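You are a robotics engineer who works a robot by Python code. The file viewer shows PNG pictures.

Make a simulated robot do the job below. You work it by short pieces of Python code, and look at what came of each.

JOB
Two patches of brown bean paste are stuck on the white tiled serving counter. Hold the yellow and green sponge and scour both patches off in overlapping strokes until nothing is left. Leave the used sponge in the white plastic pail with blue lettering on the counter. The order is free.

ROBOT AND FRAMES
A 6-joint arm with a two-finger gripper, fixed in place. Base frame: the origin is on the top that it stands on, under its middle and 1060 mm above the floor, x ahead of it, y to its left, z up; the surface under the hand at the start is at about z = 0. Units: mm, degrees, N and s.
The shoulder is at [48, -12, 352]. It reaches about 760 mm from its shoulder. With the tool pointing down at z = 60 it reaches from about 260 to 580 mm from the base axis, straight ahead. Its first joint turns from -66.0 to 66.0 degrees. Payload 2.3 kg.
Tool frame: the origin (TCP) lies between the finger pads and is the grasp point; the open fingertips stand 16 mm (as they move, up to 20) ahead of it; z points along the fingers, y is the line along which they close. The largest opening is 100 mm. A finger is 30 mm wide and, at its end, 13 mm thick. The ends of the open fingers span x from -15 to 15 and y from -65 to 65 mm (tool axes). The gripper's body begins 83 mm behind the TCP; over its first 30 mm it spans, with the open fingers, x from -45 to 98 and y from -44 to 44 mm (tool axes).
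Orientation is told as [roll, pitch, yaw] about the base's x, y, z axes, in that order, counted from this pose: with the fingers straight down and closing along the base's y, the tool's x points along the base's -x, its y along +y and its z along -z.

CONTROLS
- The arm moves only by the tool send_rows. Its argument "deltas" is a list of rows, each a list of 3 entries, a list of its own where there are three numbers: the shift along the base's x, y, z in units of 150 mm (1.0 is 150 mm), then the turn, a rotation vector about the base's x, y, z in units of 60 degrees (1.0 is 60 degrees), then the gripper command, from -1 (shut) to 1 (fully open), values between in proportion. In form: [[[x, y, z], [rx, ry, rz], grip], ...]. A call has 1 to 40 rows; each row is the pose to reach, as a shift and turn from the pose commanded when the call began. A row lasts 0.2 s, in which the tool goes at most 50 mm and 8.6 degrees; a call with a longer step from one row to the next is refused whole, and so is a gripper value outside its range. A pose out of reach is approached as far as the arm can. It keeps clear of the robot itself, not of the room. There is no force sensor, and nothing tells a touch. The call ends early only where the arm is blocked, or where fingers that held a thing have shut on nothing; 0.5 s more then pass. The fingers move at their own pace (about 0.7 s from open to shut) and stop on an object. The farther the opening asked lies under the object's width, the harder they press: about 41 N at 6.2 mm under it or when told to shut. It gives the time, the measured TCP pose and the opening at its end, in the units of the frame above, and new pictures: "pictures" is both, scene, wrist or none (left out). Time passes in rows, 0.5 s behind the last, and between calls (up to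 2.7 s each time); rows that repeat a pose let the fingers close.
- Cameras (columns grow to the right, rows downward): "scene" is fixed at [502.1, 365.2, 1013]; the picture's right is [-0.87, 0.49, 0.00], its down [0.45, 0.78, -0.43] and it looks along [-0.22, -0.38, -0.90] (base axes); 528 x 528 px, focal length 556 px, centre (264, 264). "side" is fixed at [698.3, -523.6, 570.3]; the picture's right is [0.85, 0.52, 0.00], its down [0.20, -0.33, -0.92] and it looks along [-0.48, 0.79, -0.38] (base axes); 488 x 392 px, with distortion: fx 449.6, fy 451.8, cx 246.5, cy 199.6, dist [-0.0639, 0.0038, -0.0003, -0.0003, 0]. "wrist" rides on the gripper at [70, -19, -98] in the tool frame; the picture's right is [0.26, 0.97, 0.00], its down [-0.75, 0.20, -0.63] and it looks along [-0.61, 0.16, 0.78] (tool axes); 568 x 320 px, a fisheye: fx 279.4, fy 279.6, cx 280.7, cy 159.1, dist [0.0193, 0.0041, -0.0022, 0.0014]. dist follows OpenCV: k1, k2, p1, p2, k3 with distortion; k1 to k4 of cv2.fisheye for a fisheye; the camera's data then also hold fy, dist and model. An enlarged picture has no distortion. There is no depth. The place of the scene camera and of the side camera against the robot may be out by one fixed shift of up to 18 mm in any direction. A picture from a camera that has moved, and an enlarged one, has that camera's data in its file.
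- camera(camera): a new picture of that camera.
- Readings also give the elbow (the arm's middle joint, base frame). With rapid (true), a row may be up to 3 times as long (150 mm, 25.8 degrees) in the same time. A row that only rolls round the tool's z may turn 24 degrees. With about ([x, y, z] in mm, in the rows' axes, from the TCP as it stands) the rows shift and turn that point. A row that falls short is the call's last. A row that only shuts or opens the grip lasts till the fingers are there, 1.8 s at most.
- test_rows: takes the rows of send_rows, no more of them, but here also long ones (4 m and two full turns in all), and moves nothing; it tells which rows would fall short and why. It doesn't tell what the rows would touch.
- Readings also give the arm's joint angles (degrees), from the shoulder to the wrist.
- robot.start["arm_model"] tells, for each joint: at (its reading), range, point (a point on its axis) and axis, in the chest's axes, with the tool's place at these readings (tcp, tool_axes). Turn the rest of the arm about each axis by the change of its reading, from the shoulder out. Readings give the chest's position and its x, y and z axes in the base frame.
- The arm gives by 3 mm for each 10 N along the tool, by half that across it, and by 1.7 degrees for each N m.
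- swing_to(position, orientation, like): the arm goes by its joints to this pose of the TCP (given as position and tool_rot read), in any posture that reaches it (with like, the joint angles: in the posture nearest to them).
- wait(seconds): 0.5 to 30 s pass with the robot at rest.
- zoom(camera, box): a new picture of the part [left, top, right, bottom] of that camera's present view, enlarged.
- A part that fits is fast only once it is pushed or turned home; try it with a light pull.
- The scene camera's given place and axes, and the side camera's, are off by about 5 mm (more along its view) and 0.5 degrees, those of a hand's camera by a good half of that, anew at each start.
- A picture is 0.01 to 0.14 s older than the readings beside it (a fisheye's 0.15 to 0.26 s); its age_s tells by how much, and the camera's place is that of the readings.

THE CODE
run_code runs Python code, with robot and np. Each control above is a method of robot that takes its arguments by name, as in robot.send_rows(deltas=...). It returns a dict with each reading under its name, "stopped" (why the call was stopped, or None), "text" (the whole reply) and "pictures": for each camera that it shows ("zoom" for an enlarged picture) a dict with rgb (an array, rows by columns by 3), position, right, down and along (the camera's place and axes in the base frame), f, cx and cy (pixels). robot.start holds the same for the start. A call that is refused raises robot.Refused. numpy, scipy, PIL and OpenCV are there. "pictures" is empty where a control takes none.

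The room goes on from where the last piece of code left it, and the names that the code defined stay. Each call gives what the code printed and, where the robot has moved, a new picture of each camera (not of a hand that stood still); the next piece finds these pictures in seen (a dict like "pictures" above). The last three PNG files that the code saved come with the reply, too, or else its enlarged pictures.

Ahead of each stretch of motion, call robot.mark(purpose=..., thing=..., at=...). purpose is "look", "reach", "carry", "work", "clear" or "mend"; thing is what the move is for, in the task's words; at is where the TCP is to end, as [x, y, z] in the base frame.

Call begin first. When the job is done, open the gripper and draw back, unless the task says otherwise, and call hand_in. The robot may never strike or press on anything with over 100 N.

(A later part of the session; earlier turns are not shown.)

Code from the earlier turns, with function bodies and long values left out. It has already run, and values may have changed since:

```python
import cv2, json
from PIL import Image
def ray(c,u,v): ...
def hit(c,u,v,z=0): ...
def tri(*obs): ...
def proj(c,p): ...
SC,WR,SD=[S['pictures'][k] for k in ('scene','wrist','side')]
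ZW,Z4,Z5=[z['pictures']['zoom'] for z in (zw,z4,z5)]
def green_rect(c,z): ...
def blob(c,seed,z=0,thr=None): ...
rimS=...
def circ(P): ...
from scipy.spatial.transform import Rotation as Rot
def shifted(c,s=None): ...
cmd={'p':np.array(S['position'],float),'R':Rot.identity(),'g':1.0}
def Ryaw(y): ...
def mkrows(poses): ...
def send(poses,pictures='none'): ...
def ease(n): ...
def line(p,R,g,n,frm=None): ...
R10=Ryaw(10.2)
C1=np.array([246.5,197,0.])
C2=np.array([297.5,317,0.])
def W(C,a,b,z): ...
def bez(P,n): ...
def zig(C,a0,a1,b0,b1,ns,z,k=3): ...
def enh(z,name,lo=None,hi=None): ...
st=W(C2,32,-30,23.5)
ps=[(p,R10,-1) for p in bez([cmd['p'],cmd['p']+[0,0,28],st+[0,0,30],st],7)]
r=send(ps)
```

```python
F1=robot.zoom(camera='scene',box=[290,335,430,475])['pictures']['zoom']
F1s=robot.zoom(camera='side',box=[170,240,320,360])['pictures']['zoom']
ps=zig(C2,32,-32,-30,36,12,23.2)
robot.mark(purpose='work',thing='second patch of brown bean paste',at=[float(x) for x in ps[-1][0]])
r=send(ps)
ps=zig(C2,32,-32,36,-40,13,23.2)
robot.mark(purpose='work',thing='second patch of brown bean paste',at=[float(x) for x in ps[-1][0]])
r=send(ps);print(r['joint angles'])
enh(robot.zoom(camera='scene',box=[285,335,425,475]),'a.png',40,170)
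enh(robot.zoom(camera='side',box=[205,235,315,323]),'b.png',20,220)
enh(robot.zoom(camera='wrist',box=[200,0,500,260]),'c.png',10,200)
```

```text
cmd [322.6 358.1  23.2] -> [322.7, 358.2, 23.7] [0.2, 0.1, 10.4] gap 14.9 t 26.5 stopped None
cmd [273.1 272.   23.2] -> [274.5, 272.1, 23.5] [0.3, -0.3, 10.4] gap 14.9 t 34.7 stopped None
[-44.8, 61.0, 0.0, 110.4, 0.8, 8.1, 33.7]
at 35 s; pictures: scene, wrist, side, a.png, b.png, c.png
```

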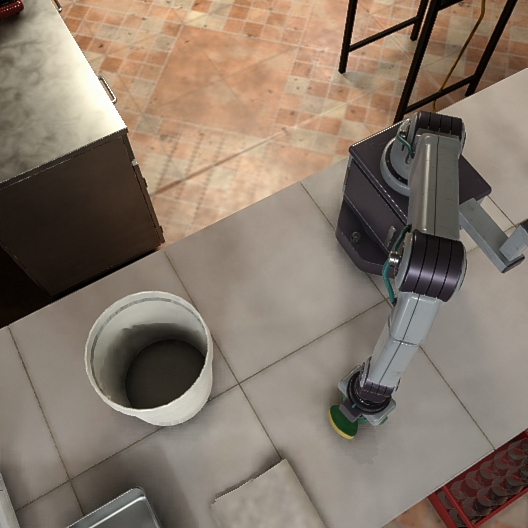

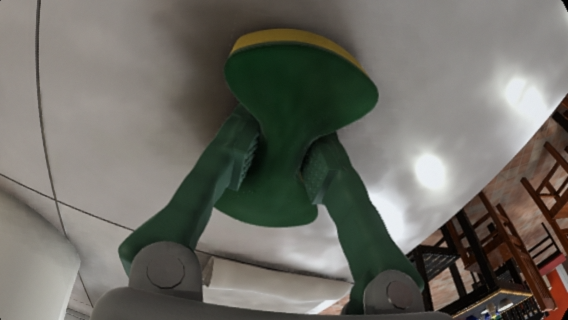

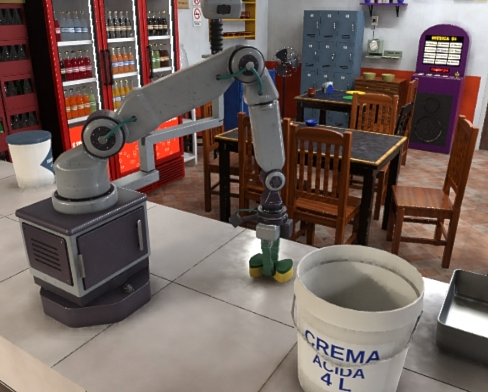

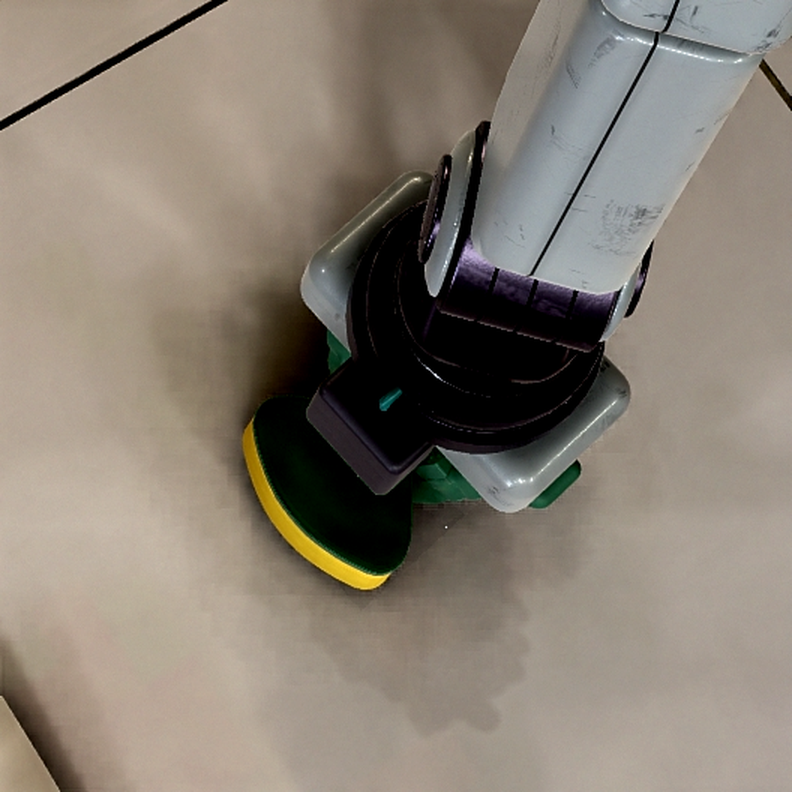

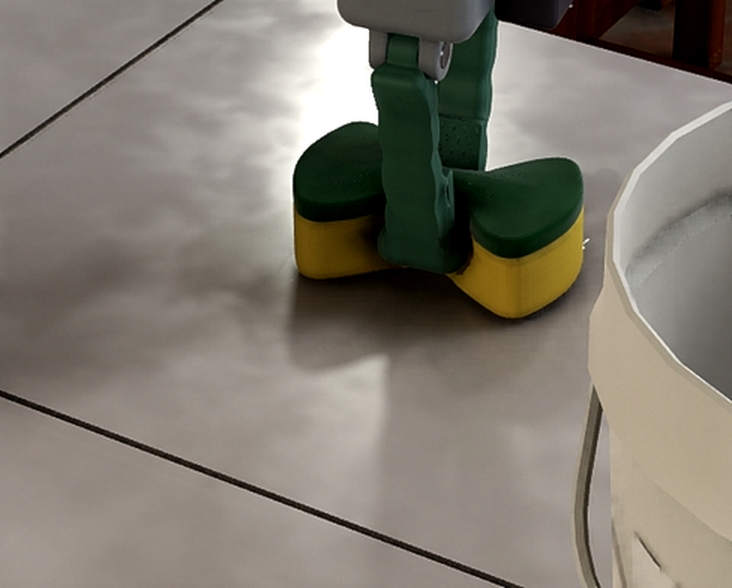

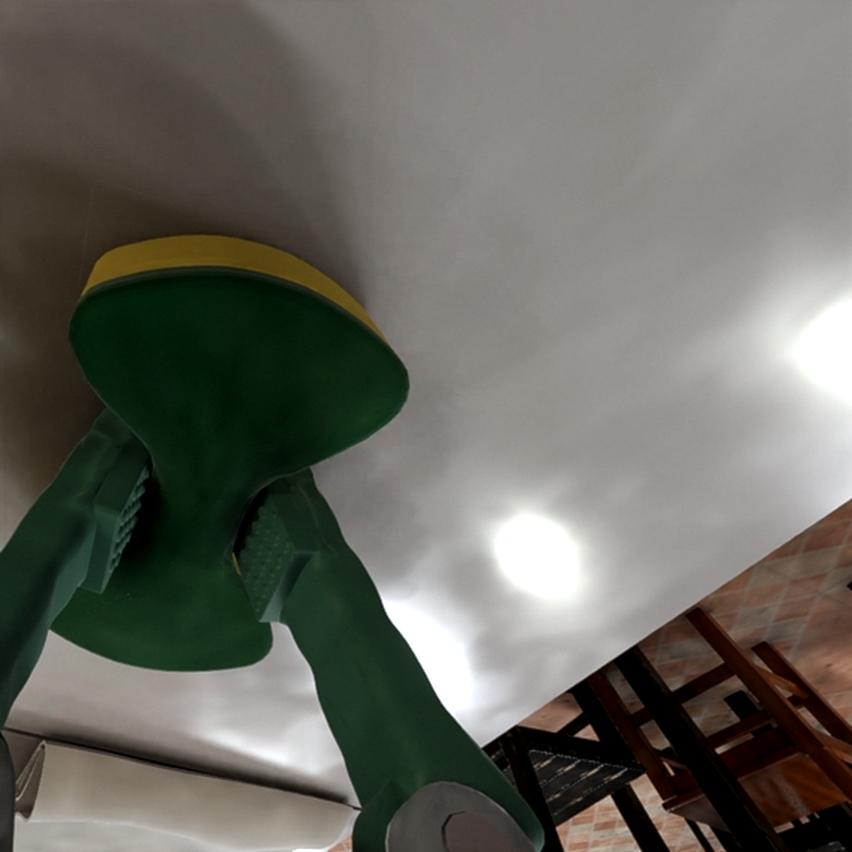

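```python
enh(robot.zoom(camera='scene',box=[300,325,388,413]),'a.png',70,160)
enh(robot.zoom(camera='side',box=[203,252,285,318]),'b.png',70,220)
enh(robot.zoom(camera='scene',box=[315,400,403,488]),'c.png',70,160)
```

```text
at 35 s; pictures: a.png, b.png, c.png
```

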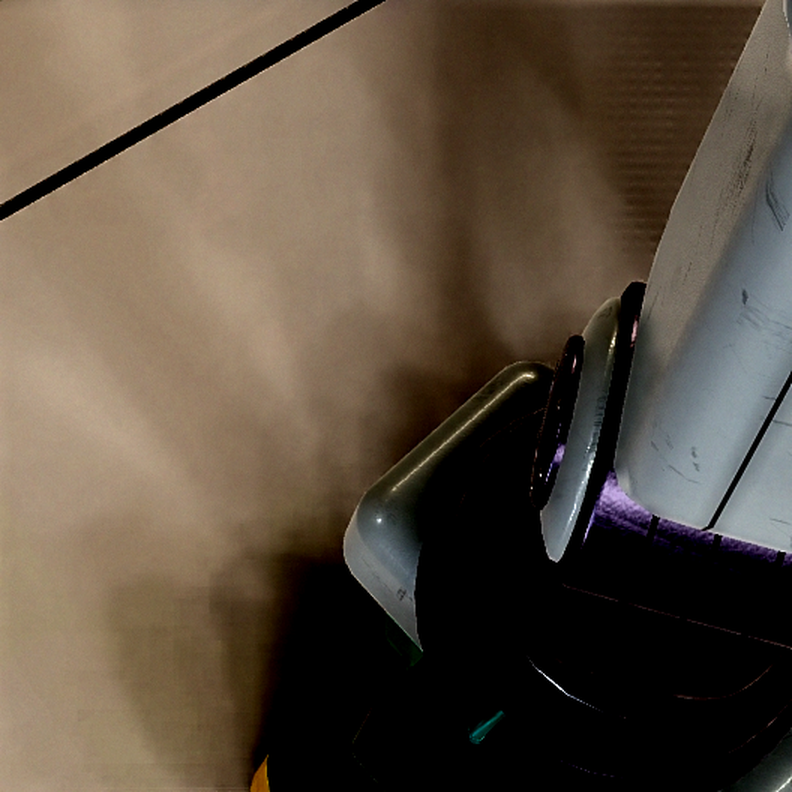

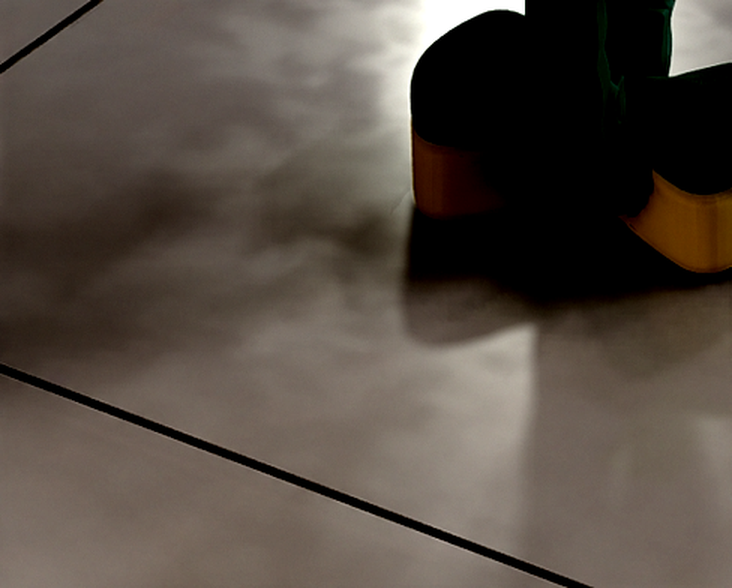

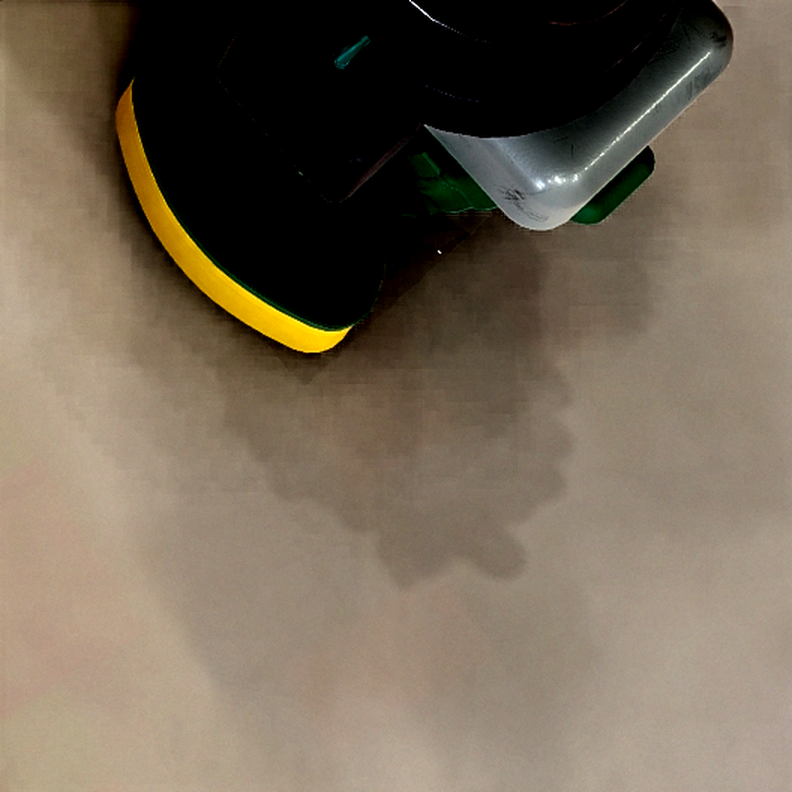

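```python
s2=np.array([8.5,-8,-10.])
c=shifted(Z4,s2)
bot=[(183,355),(205,293),(260,237),(330,212),(400,229),(445,271),(190,410)]
print('bottom',circ(np.array([hit(c,u,v,3)[:2] for u,v in bot])))
step=[(78,280),(92,215),(130,155),(200,102),(275,85),(350,100),(410,145),(88,345),(120,395)]
for z in (160,165,170):print('step',z,circ(np.array([hit(c,u,v,z)[:2] for u,v in step])))
for z in (185,190,195):print('rim',z,circ(np.array([hit(c,u,v,z)[:2] for u,v in rimS])))
ob=[(310,497),(380,483),(430,446),(460,395),(469,345),(265,487)]
print('outer bottom',circ(np.array([hit(c,u,v,0)[:2] for u,v in ob])))
# hand model in tool frame
T0=Rot.from_matrix(np.diag([-1,1,-1.]))
def box(x,y,z): return np.array([[a,b,c] for a in x for b in y for c in z],float)
cr,cd,ca=np.array([.26,.97,0]),np.array([-.75,.2,-.63]),np.array([-.61,.16,.78])
camb=np.array([np.array([70,-19,-98])+a*cr+b*cd+c*ca for a in(-13,13) for b in(-13,13) for c in (0,-25)])
print('cam extent',camb.min(0),camb.max(0))
ring=np.array([[42*np.cos(t),42*np.sin(t),z] for t in np.arange(0,6.28,.3) for z in(-120,-150,-180)])
parts={'cam':camb,'motor':box((-45,0),(-22,22),(-83,-125)),'body':box((-24,24),(-44,44),(-83,-118)),'ring':ring,'sponge':box((-45,45),(-31,31),(-4,28)),'fing':box((-15,15),(-55,55),(18,-20))}
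PC=np.array([540.5,52.5])
def clear(p,R,rb=77,rt=86):
    out={}
    for k,v in parts.items():
        q=(R*T0).apply(v)+p; q=q[q[:,2]<200]
        if len(q): out[k]=round(float(np.min(rb+(rt-rb)*np.minimum(q[:,2],170)/165-np.linalg.norm(q[:,:2]-PC,axis=1))),1)
    out['low']=round(float(((R*T0).apply(parts['sponge'])+p)[:,2].min()),1)
    return out
for yaw in (10,40,60):
  for tilt in (8,):
    az=np.radians(15+yaw);u=np.array([np.cos(az),np.sin(az),0]);R=Rot.from_rotvec(np.cross([0,0,1],u)*tilt,degrees=True)*Ryaw(yaw)
    for off in (7,10,13):
        p=np.r_[PC,46]+off*u
        print(yaw,tilt,off,p,clear(p,R),robot.test_rows(deltas=mkrows([(np.r_[p[:2],260],R,-1),(p,R,-1)]))['text'])
```

```text
bottom (array([538.2,  57.7]), np.float64(78.1), np.float64(0.8))
step 160 (array([540.5,  50.6]), np.float64(87.8), np.float64(0.6))
step 165 (array([540.3,  52.4]), np.float64(87.3), np.float64(0.6))
step 170 (array([540.2,  54.2]), np.float64(86.8), np.float64(0.6))
rim 185 (array([540. ,  49.4]), np.float64(93.5), np.float64(0.9))
rim 190 (array([539.9,  51.3]), np.float64(92.9), np.float64(0.8))
rim 195 (array([539.7,  53.2]), np.float64(92.4), np.float64(0.8))
outer bottom (array([538.1,  58. ]), np.float64(77.6), np.float64(0.1))
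cam extent [  56.9  -38.2 -125.7] [ 98.4  -3.8 -89.8]
10 8 7 [546.8  55.5  46. ] {'cam': 9.8, 'motor': 12.2, 'body': 17.5, 'ring': 16.9, 'sponge': 18.0, 'fing': 18.0, 'low': 11.1} every row is in reach
10 8 10 [549.6  56.7  46. ] {'cam': 12.7, 'motor': 9.2, 'body': 14.9, 'ring': 13.9, 'sponge': 15.1, 'fing': 16.1, 'low': 11.1} would fall short: row 2 (row 2: joint 3 at its end (1 is at the shoulder); short by 182.0 mm and 0.0 degrees; another posture of the arm reaches the last pose)
10 8 13 [552.3  58.   46. ] {'cam': 15.7, 'motor': 6.2, 'body': 12.3, 'ring': 10.9, 'sponge': 12.2, 'fing': 14.2, 'low': 11.1} would fall short: row 1 (row 1: the arm is stretched; short by 5.0 mm and 0.0 degrees; another posture of the arm reaches the last pose)
40 8 7 [544.5  58.2  46. ] {'cam': 9.8, 'motor': 12.2, 'body': 17.5, 'ring': 16.9, 'sponge': 18.0, 'fing': 18.0, 'low': 11.1} every row is in reach
40 8 10 [546.2  60.7  46. ] {'cam': 12.7, 'motor': 9.2, 'body': 14.9, 'ring': 13.9, 'sponge': 15.1, 'fing': 16.1, 'low': 11.1} every row is in reach
40 8 13 [548.   63.1  46. ] {'cam': 15.7, 'motor': 6.2, 'body': 12.3, 'ring': 10.9, 'sponge': 12.2, 'fing': 14.2, 'low': 11.1} every row is in reach
60 8 7 [542.3  59.3  46. ] {'cam': 9.8, 'motor': 12.2, 'body': 17.5, 'ring': 16.9, 'sponge': 18.0, 'fing': 18.0, 'low': 11.1} every row is in reach
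60 8 10 [543.1  62.2  46. ] {'cam': 12.7, 'motor': 9.2, 'body': 14.9, 'ring': 13.9, 'sponge': 15.1, 'fing': 16.1, 'low': 11.1} every row is in reach
60 8 13 [543.9  65.1  46. ] {'cam': 15.7, 'motor': 6.2, 'body': 12.3, 'ring': 10.9, 'sponge': 12.2, 'fing': 14.2, 'low': 11.1} every row is in reach
at 35 s; pictures: scene, wrist, side
```

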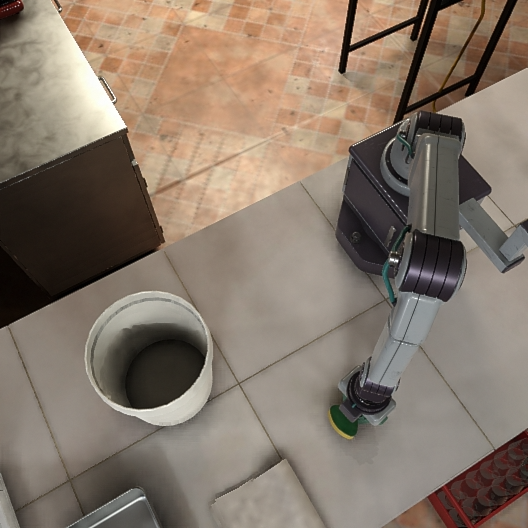

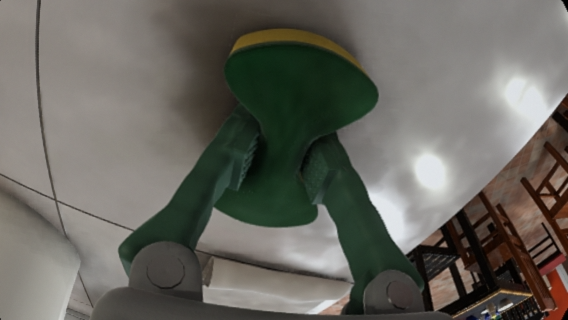

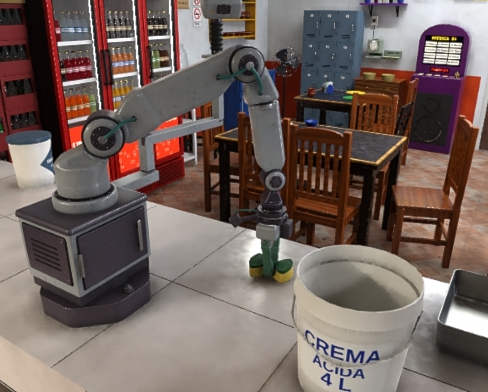

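```python
PC=np.array([539.3,55.])
yaw,tilt=55,8
az=np.radians(15+yaw);u=np.array([np.cos(az),np.sin(az),0]);RP=Rot.from_rotvec(np.cross([0,0,1],u)*tilt,degrees=True)*Ryaw(yaw)
top=np.r_[PC,258]+8.5*u
n=16
pts=bez([cmd['p'],cmd['p']+[0,0,190],top+[-90,70,55],top],n)
rv=(RP*R10.inv()).as_rotvec()
ss=np.r_[0,0,ease(n-2)]
ps=[(p,Rot.from_rotvec(rv*s)*R10,-1) for p,s in zip(pts,ss)]
prev=cmd['p'];ok=True
for p,R,g in ps:
    d=np.linalg.norm(p[:2]-PC);stp=np.linalg.norm(p-prev);prev=p
    print(p,round(d),round(stp))
    if stp>50 or (d<165 and p[2]<252): ok=False
t=robot.test_rows(deltas=mkrows(ps))['text'];print(t,ok)
if ok and 'every row' in t:
    robot.mark(purpose='carry',thing='used sponge to the white plastic pail',at=[float(top[0]),float(top[1]),46])
    r=send(ps);print(r['joint angles'])
    enh(robot.zoom(camera='scene',box=[280,325,440,485]),'a.png',70,170)
    enh(robot.zoom(camera='side',box=[195,240,305,328]),'b.png',60,240)
    zp=robot.zoom(camera='side',box=[270,100,470,330]);enh(zp,'c.png',0,220)
```

```text
[273.2 271.9  29.6] 343 6
[274.1 271.2  47.2] 342 18
[277.5 268.6  73.4] 338 27
[285.2 262.6 105.4] 328 33
[298.6 252.1 140. ] 311 39
[318.4 236.8 174.4] 286 42
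[343.9 217.  205.9] 254 45
[373.9 193.7 232.5] 216 46
[406.2 168.6 252.6] 175 46
[438.5 143.6 265.8] 134 43
[468.5 120.2 272.1] 96 39
[494.5 100.1 272.7] 64 33
[515.2  84.  269.3] 38 26
[530.1  72.4 264.2] 20 20
[539.1  65.4 259.8] 10 12
[542.2  63.  258. ] 9 4
every row is in reach True
cmd [542.2  63.  258. ] -> [541.2, 63.5, 257.1] [-2.1, 7.8, 54.5] gap 14.9 t 38.3 stopped None
[-9.4, 58.1, 0.0, 42.5, -7.1, 83.5, -44.4]
at 38 s; pictures: scene, wrist, side, a.png, b.png, c.png
```

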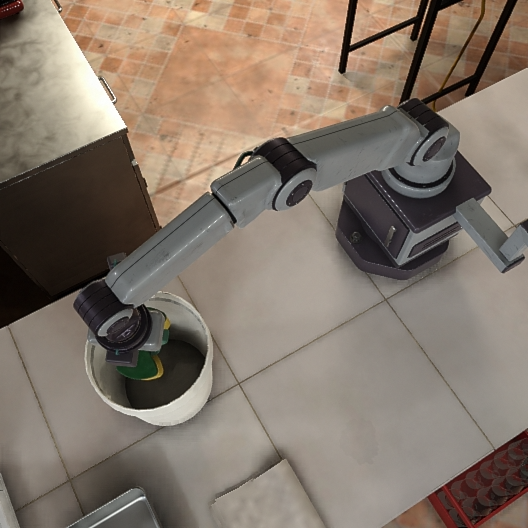

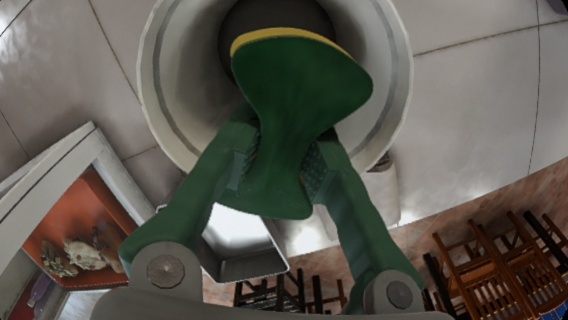

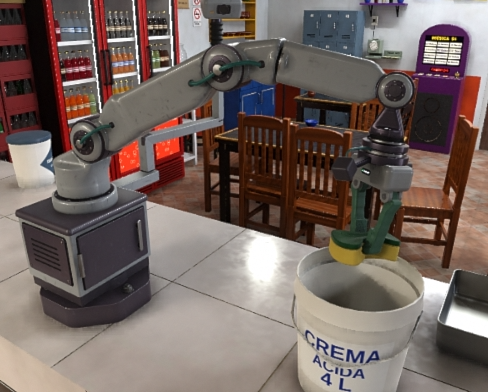

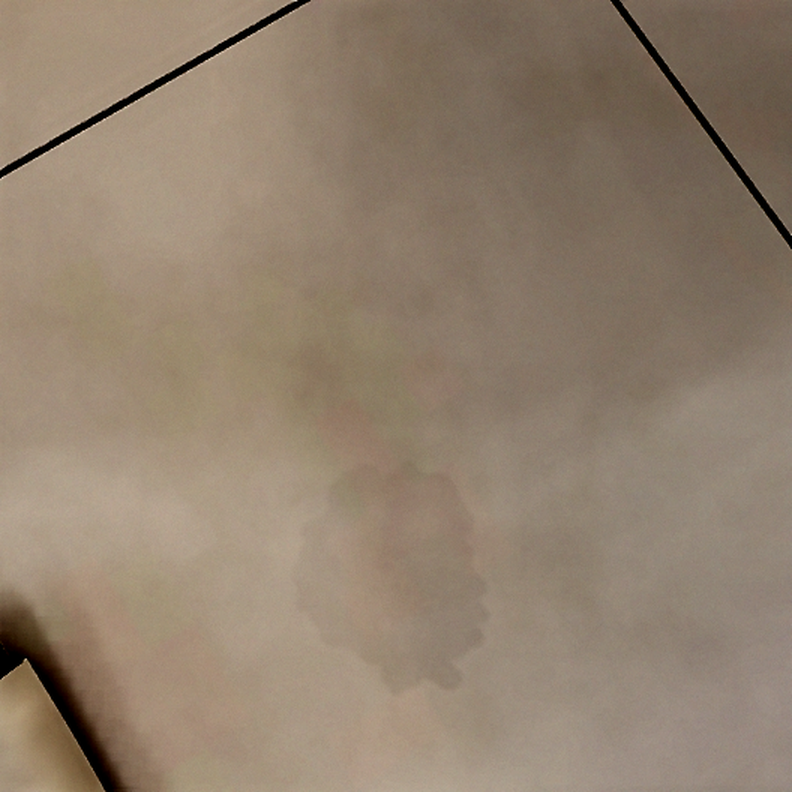

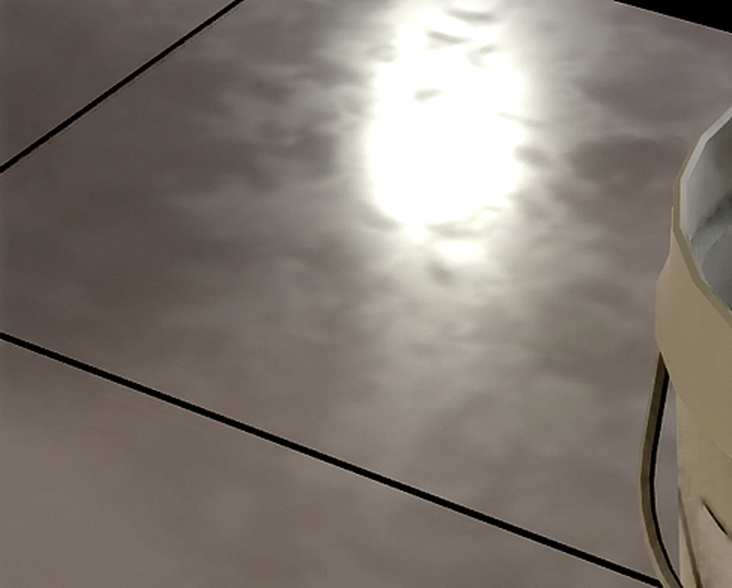

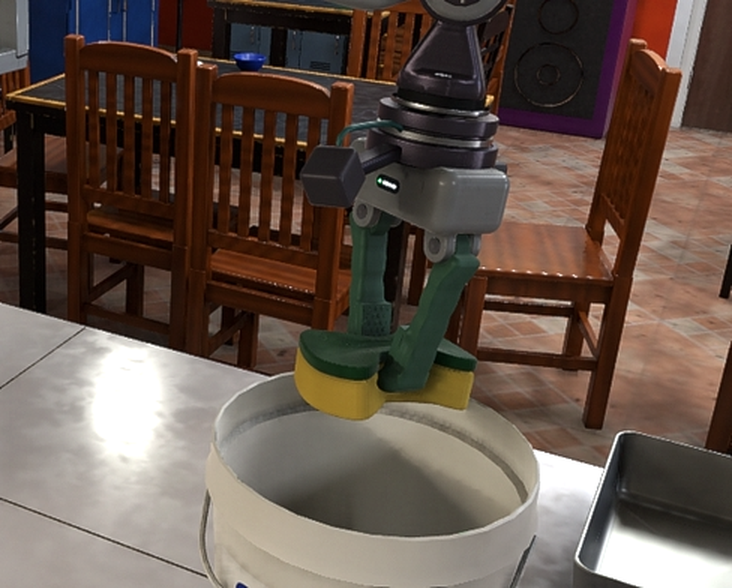

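```python
M2=robot.zoom(camera='scene',box=[290,335,430,475])['pictures']['zoom']
zq=robot.zoom(camera='wrist',box=[120,0,440,220]);ZQ=zq['pictures']['zoom']
Image.fromarray(ZQ['rgb']).save('a.png')
WW=robot.camera(camera='wrist')['pictures']['wrist']
Image.fromarray(WW['rgb']).resize((1136,640),Image.LANCZOS).save('b.png')
print({k:v for k,v in ZQ.items() if k!='rgb'})
zs=robot.zoom(camera='scene',box=[60,245,240,425]);Image.fromarray(zs['pictures']['zoom']['rgb']).save('c.png')
```

```text
{'position': array([520.5,   9.4, 363.9]), 'right': array([-0.9,  0.3, -0. ]), 'down': array([0.3, 0.8, 0.5]), 'along': array([ 0.2,  0.5, -0.9]), 'f': 391.6, 'cx': 285.4, 'cy': 376.6, 'age_s': 0.238}
at 38 s; pictures: a.png, b.png, c.png
```

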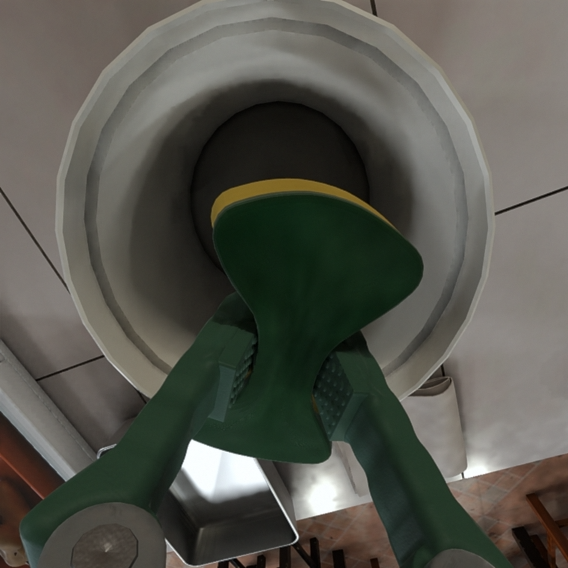

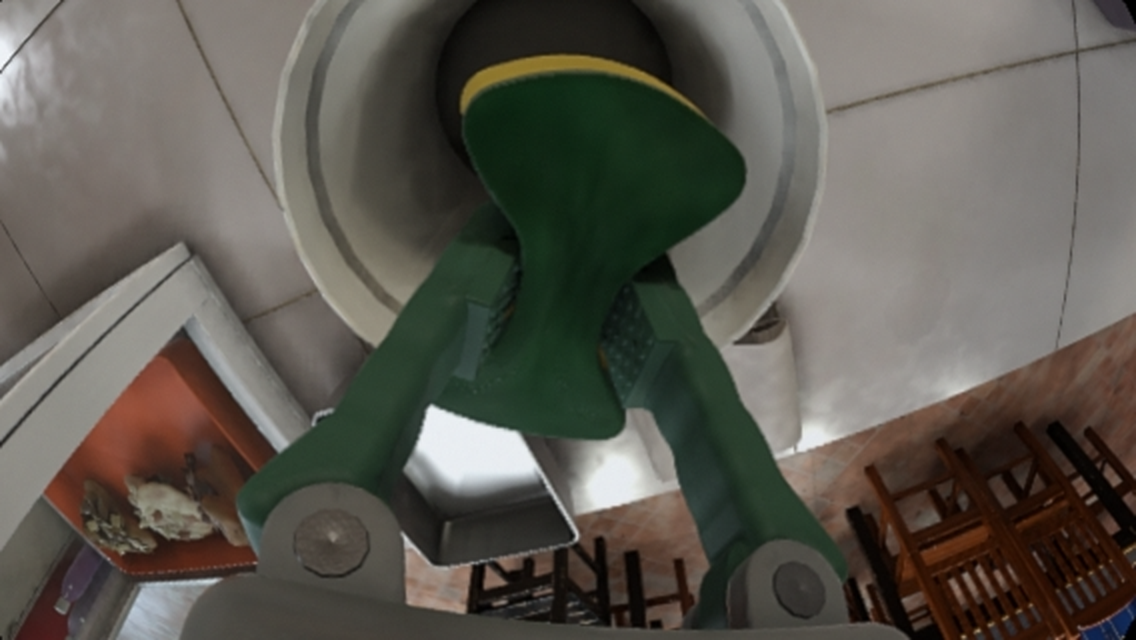

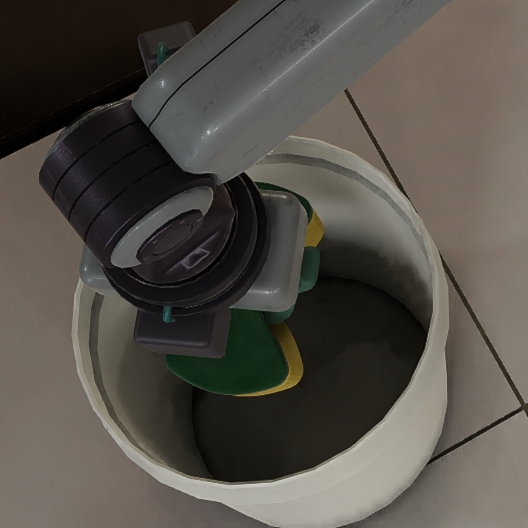

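```python
rimQ=[(200,2),(140,38),(100,78),(72,125),(57,180),(57,240),(70,295),(105,356),(145,396),(405,396),(450,350),(485,280),(493,210),(475,130),(440,70),(390,24),(345,2)]
stepQ=[(270,31),(200,50),(140,100),(105,165),(98,220),(110,285),(150,346),(400,355),(440,300),(457,220),(440,145),(400,85),(340,42)]
botQ=[(280,101),(230,118),(200,155),(191,195),(200,238),(330,118),(360,155),(370,195)]
for z in (185,190,195,200):print('rim',z,circ(np.array([hit(ZQ,a,b,z)[:2] for a,b in rimQ])))
for z in (160,165,170):print('step',z,circ(np.array([hit(ZQ,a,b,z)[:2] for a,b in stepQ])))
print('bot',circ(np.array([hit(ZQ,a,b,3)[:2] for a,b in botQ])))
ZP=zp['pictures']['zoom'];ZS=zs['pictures']['zoom']
pm=np.array(r['position']);Rm=Rot.from_euler('xyz',r['tool_rot'],degrees=True)
for c,s,nm in ((ZP,np.array([4,-12,-9.]),'a.png'),(ZS,s2,'b.png')):
    im=cv2.resize(c['rgb'],None,fx=2,fy=2,interpolation=cv2.INTER_CUBIC)
    for k,col in (('cam',(255,0,0)),('motor',(0,255,255)),('body',(255,255,0)),('sponge',(255,0,255))):
        for q in (Rm*T0).apply(parts[k])+pm:
            a,b=proj(shifted(c,s),q)*2;cv2.circle(im,(int(a),int(b)),3,col,-1)
    Image.fromarray(im).save(nm)
```

```text
rim 185 (array([544.1,  58.2]), np.float64(97.3), np.float64(0.4))
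rim 190 (array([543.4,  56.8]), np.float64(94.6), np.float64(0.3))
rim 195 (array([542.8,  55.5]), np.float64(91.9), np.float64(0.3))
rim 200 (array([542.1,  54.1]), np.float64(89.1), np.float64(0.3))
step 160 (array([542.7,  57.5]), np.float64(90.0), np.float64(0.4))
step 165 (array([542.1,  56.3]), np.float64(87.8), np.float64(0.4))
step 170 (array([541.6,  55.1]), np.float64(85.6), np.float64(0.4))
bot (array([542.1,  54.5]), np.float64(75.8), np.float64(0.2))
at 38 s; pictures: a.png, b.png
```

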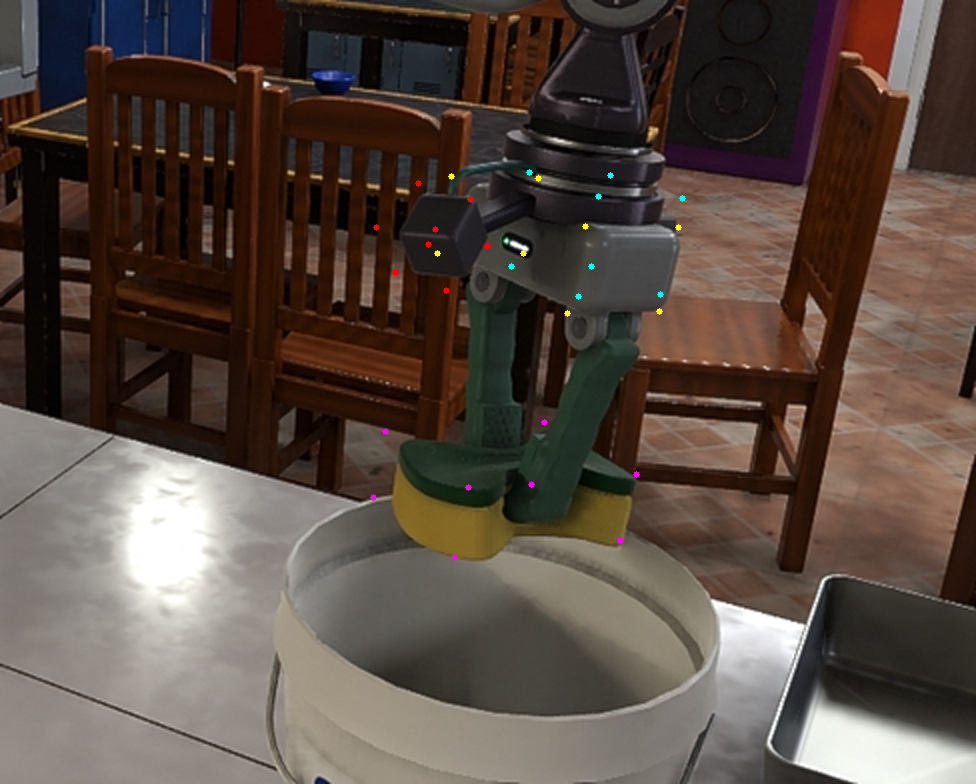

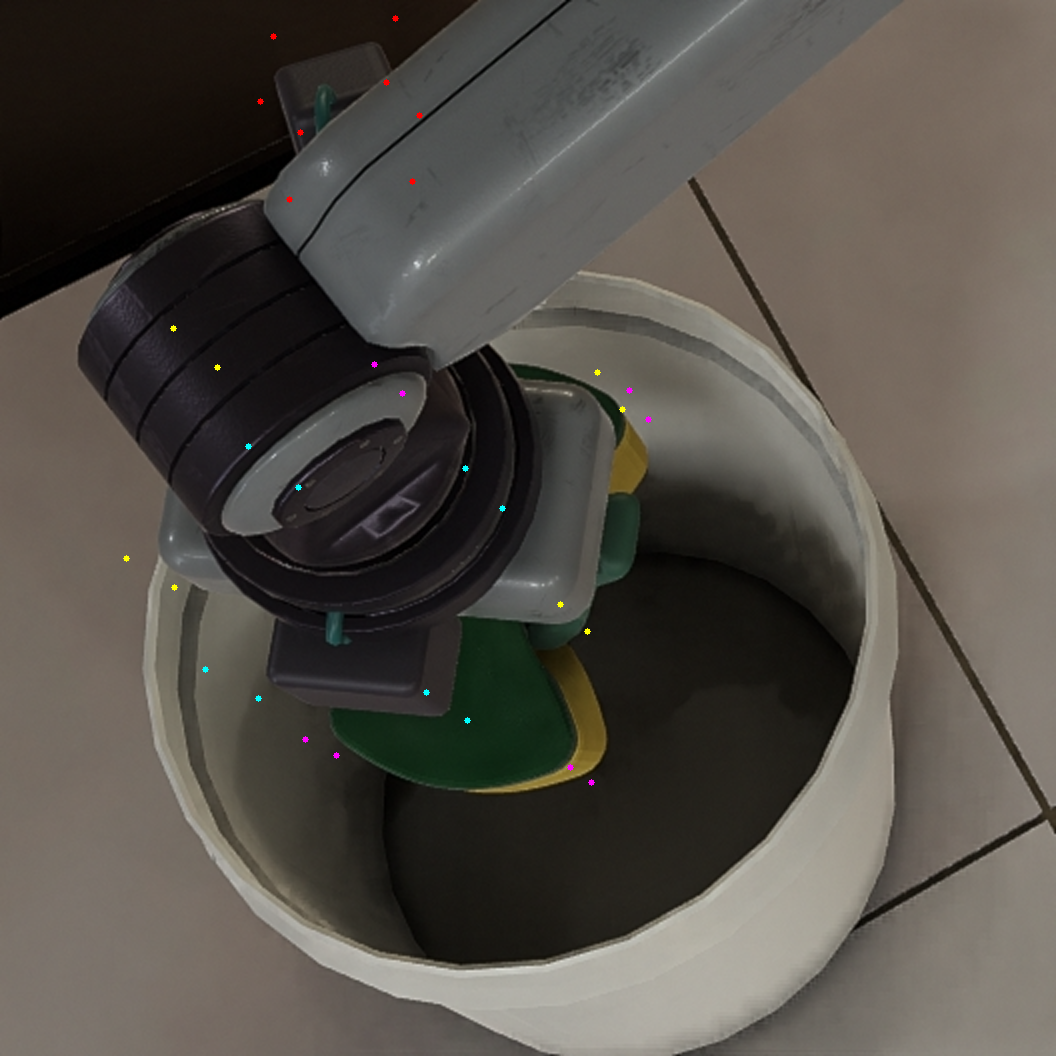

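```python
PC=np.array([542.,55.])
low=np.r_[PC,41]+8.5*u
print(clear(low,RP))
pts=bez([cmd['p'],np.r_[low[:2],190],np.r_[low[:2],100],low],12)
ps=[(p,RP,-1) for p in pts]
t=robot.test_rows(deltas=mkrows(ps))['text'];print(t)
if 'every row' in t:
    robot.mark(purpose='carry',thing='used sponge into the white plastic pail',at=[float(x) for x in low])
    r=send(ps);print(r['joint angles'])
    enh(robot.zoom(camera='scene',box=[280,325,440,485]),'a.png',70,170)
    enh(robot.zoom(camera='scene',box=[70,275,230,435]),'b.png',0,190)
```

```text
{'cam': 11.0, 'motor': 10.4, 'body': 15.9, 'ring': 15.4, 'sponge': 16.3, 'fing': 16.8, 'low': 6.1}
every row is in reach
cmd [544.9  63.   41. ] -> [545.0, 62.2, 41.2] [-2.1, 7.7, 54.5] gap 14.9 t 41.2 stopped None
[-9.3, 82.0, 0.0, 42.6, -8.1, 59.6, -41.1]
at 41 s; pictures: scene, wrist, side, a.png, b.png
```

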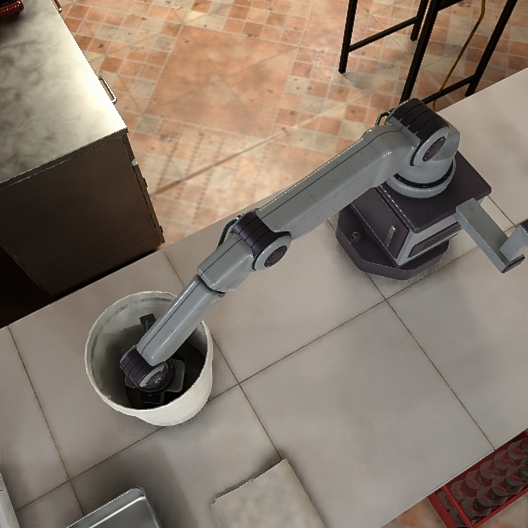

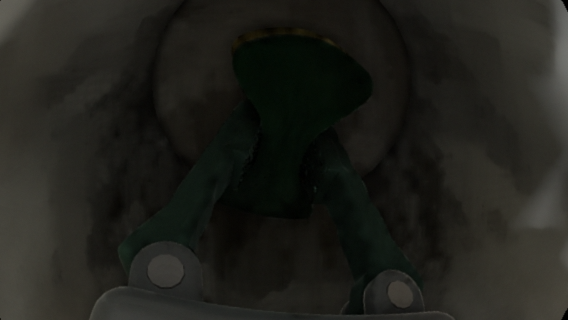

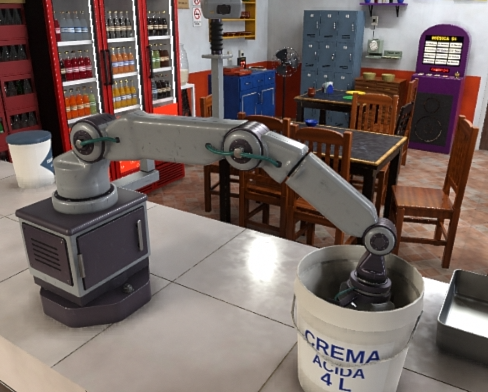

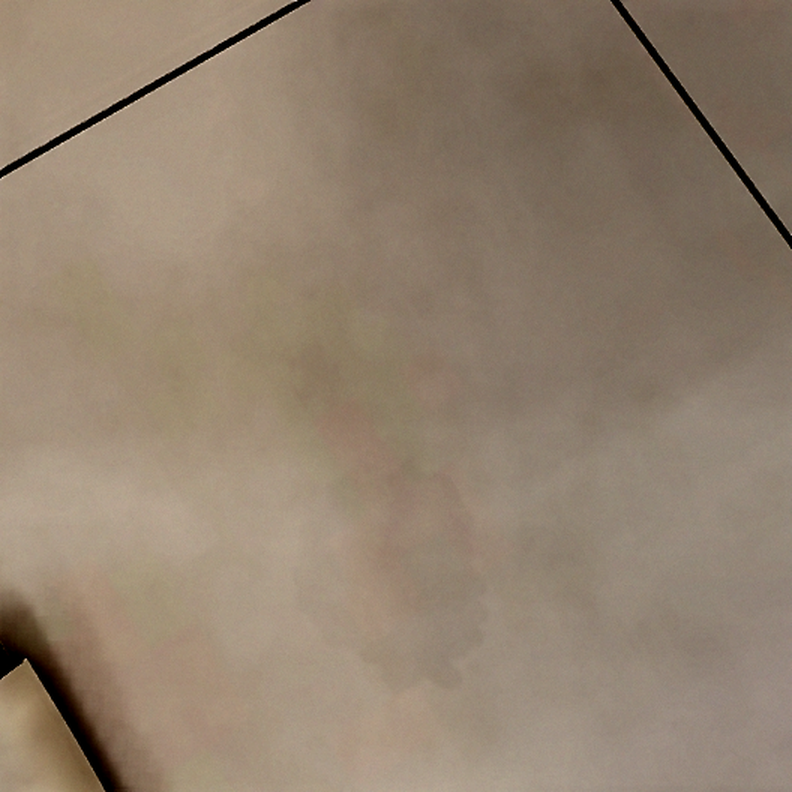

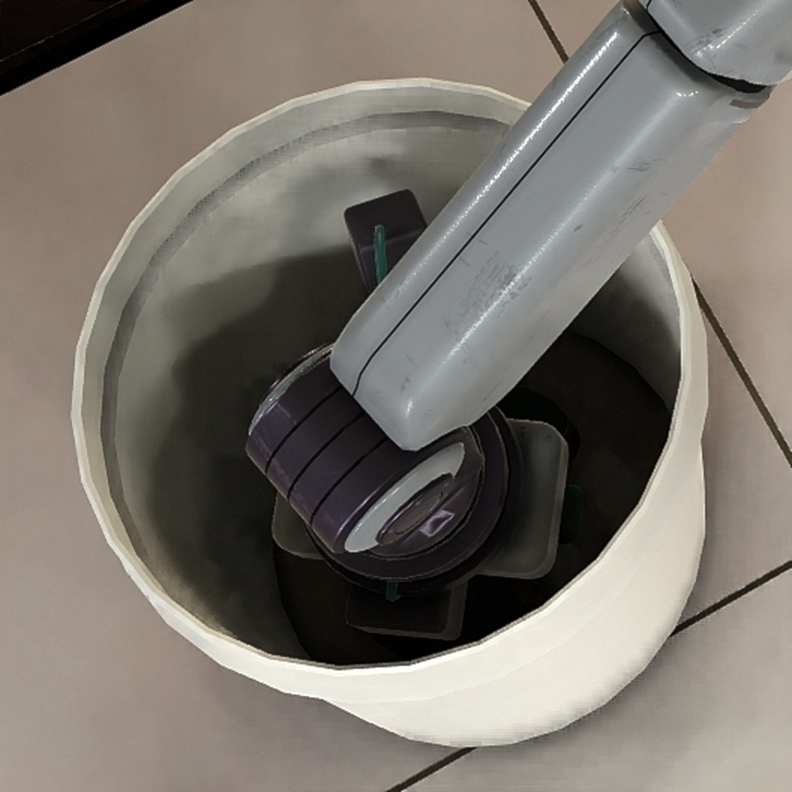

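```python
end=np.array([520,60,290.])
robot.mark(purpose='clear',thing='used sponge in the white plastic pail',at=[float(x) for x in end])
ps=[(low,RP,0.62)]
for s in ease(11):
    z=low[2]+(end[2]-low[2])*s
    k=np.clip((z-215)/(end[2]-215),0,1)**2
    ps.append((np.r_[low[:2]+(end[:2]-low[:2])*k,z],RP,1 if z>230 else 0.62))
r=send(ps)
enh(robot.zoom(camera='scene',box=[280,325,440,485]),'a.png',70,170)
enh(robot.zoom(camera='scene',box=[70,275,230,435]),'b.png',0,190)
d=np.abs(robot.camera(camera='scene')['pictures']['scene']['rgb'].astype(int)-SC['rgb'].astype(int))
Image.fromarray(np.clip(d*4,0,255).astype(np.uint8)).save('c.png')
```

```text
cmd [520.  60. 290.] -> [521.3, 61.1, 289.9] [-1.8, 7.6, 55.0] gap 99.6 t 44.5 stopped None
at 44 s; pictures: scene, wrist, side, a.png, b.png, c.png
```

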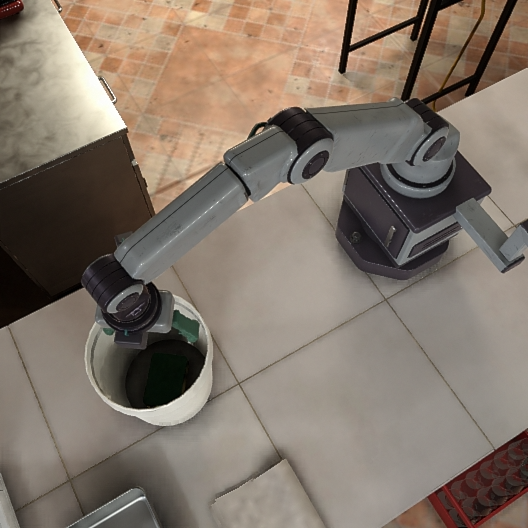

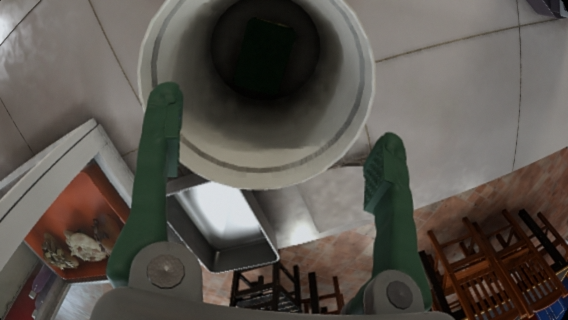

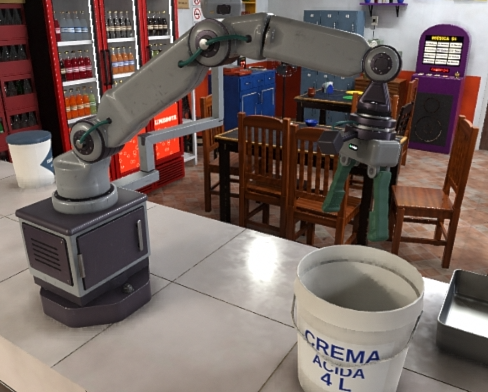

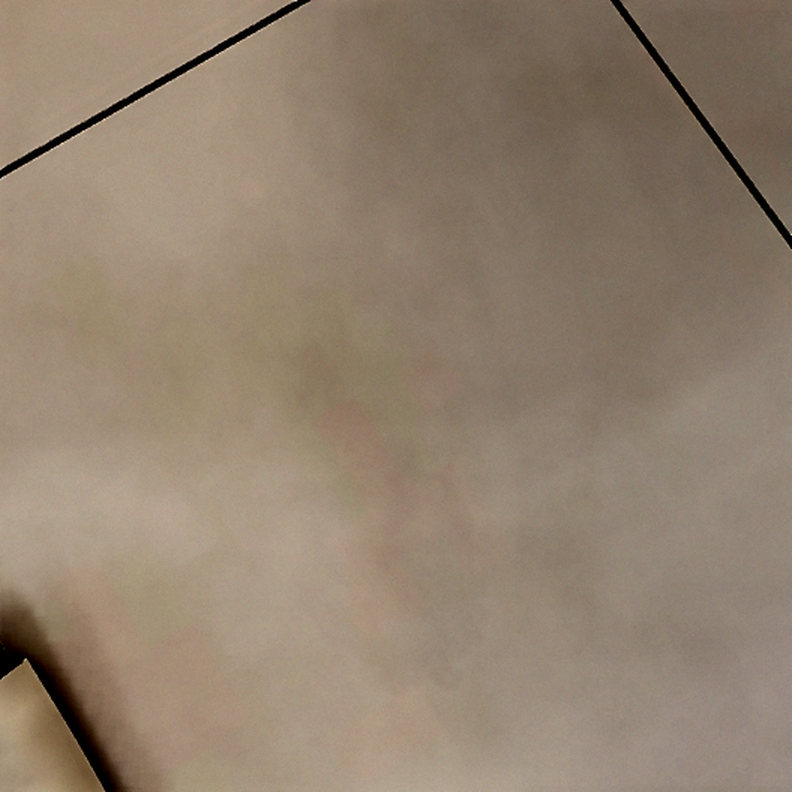

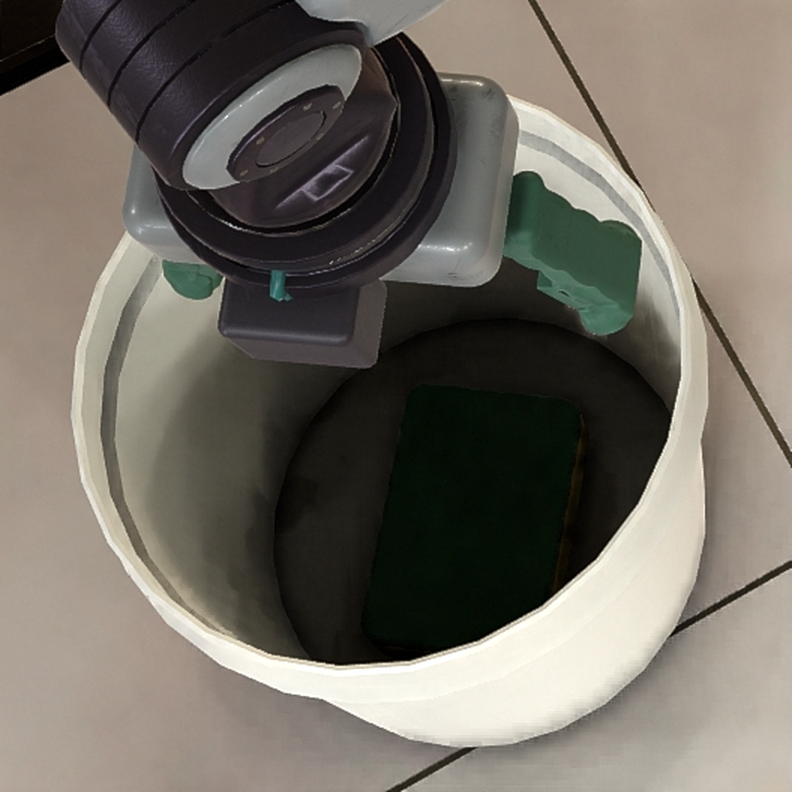

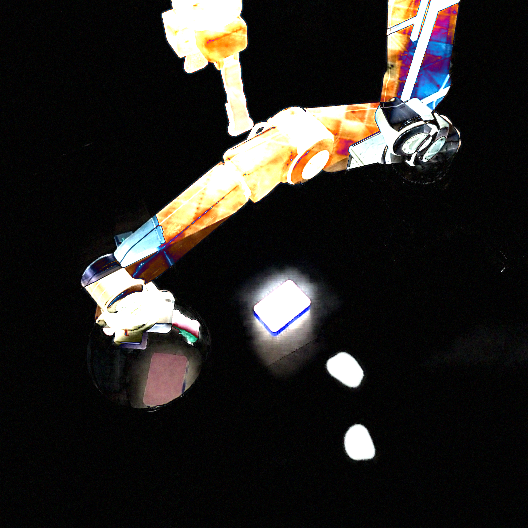

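Request:
hand_in()

```text
Handed in.
```

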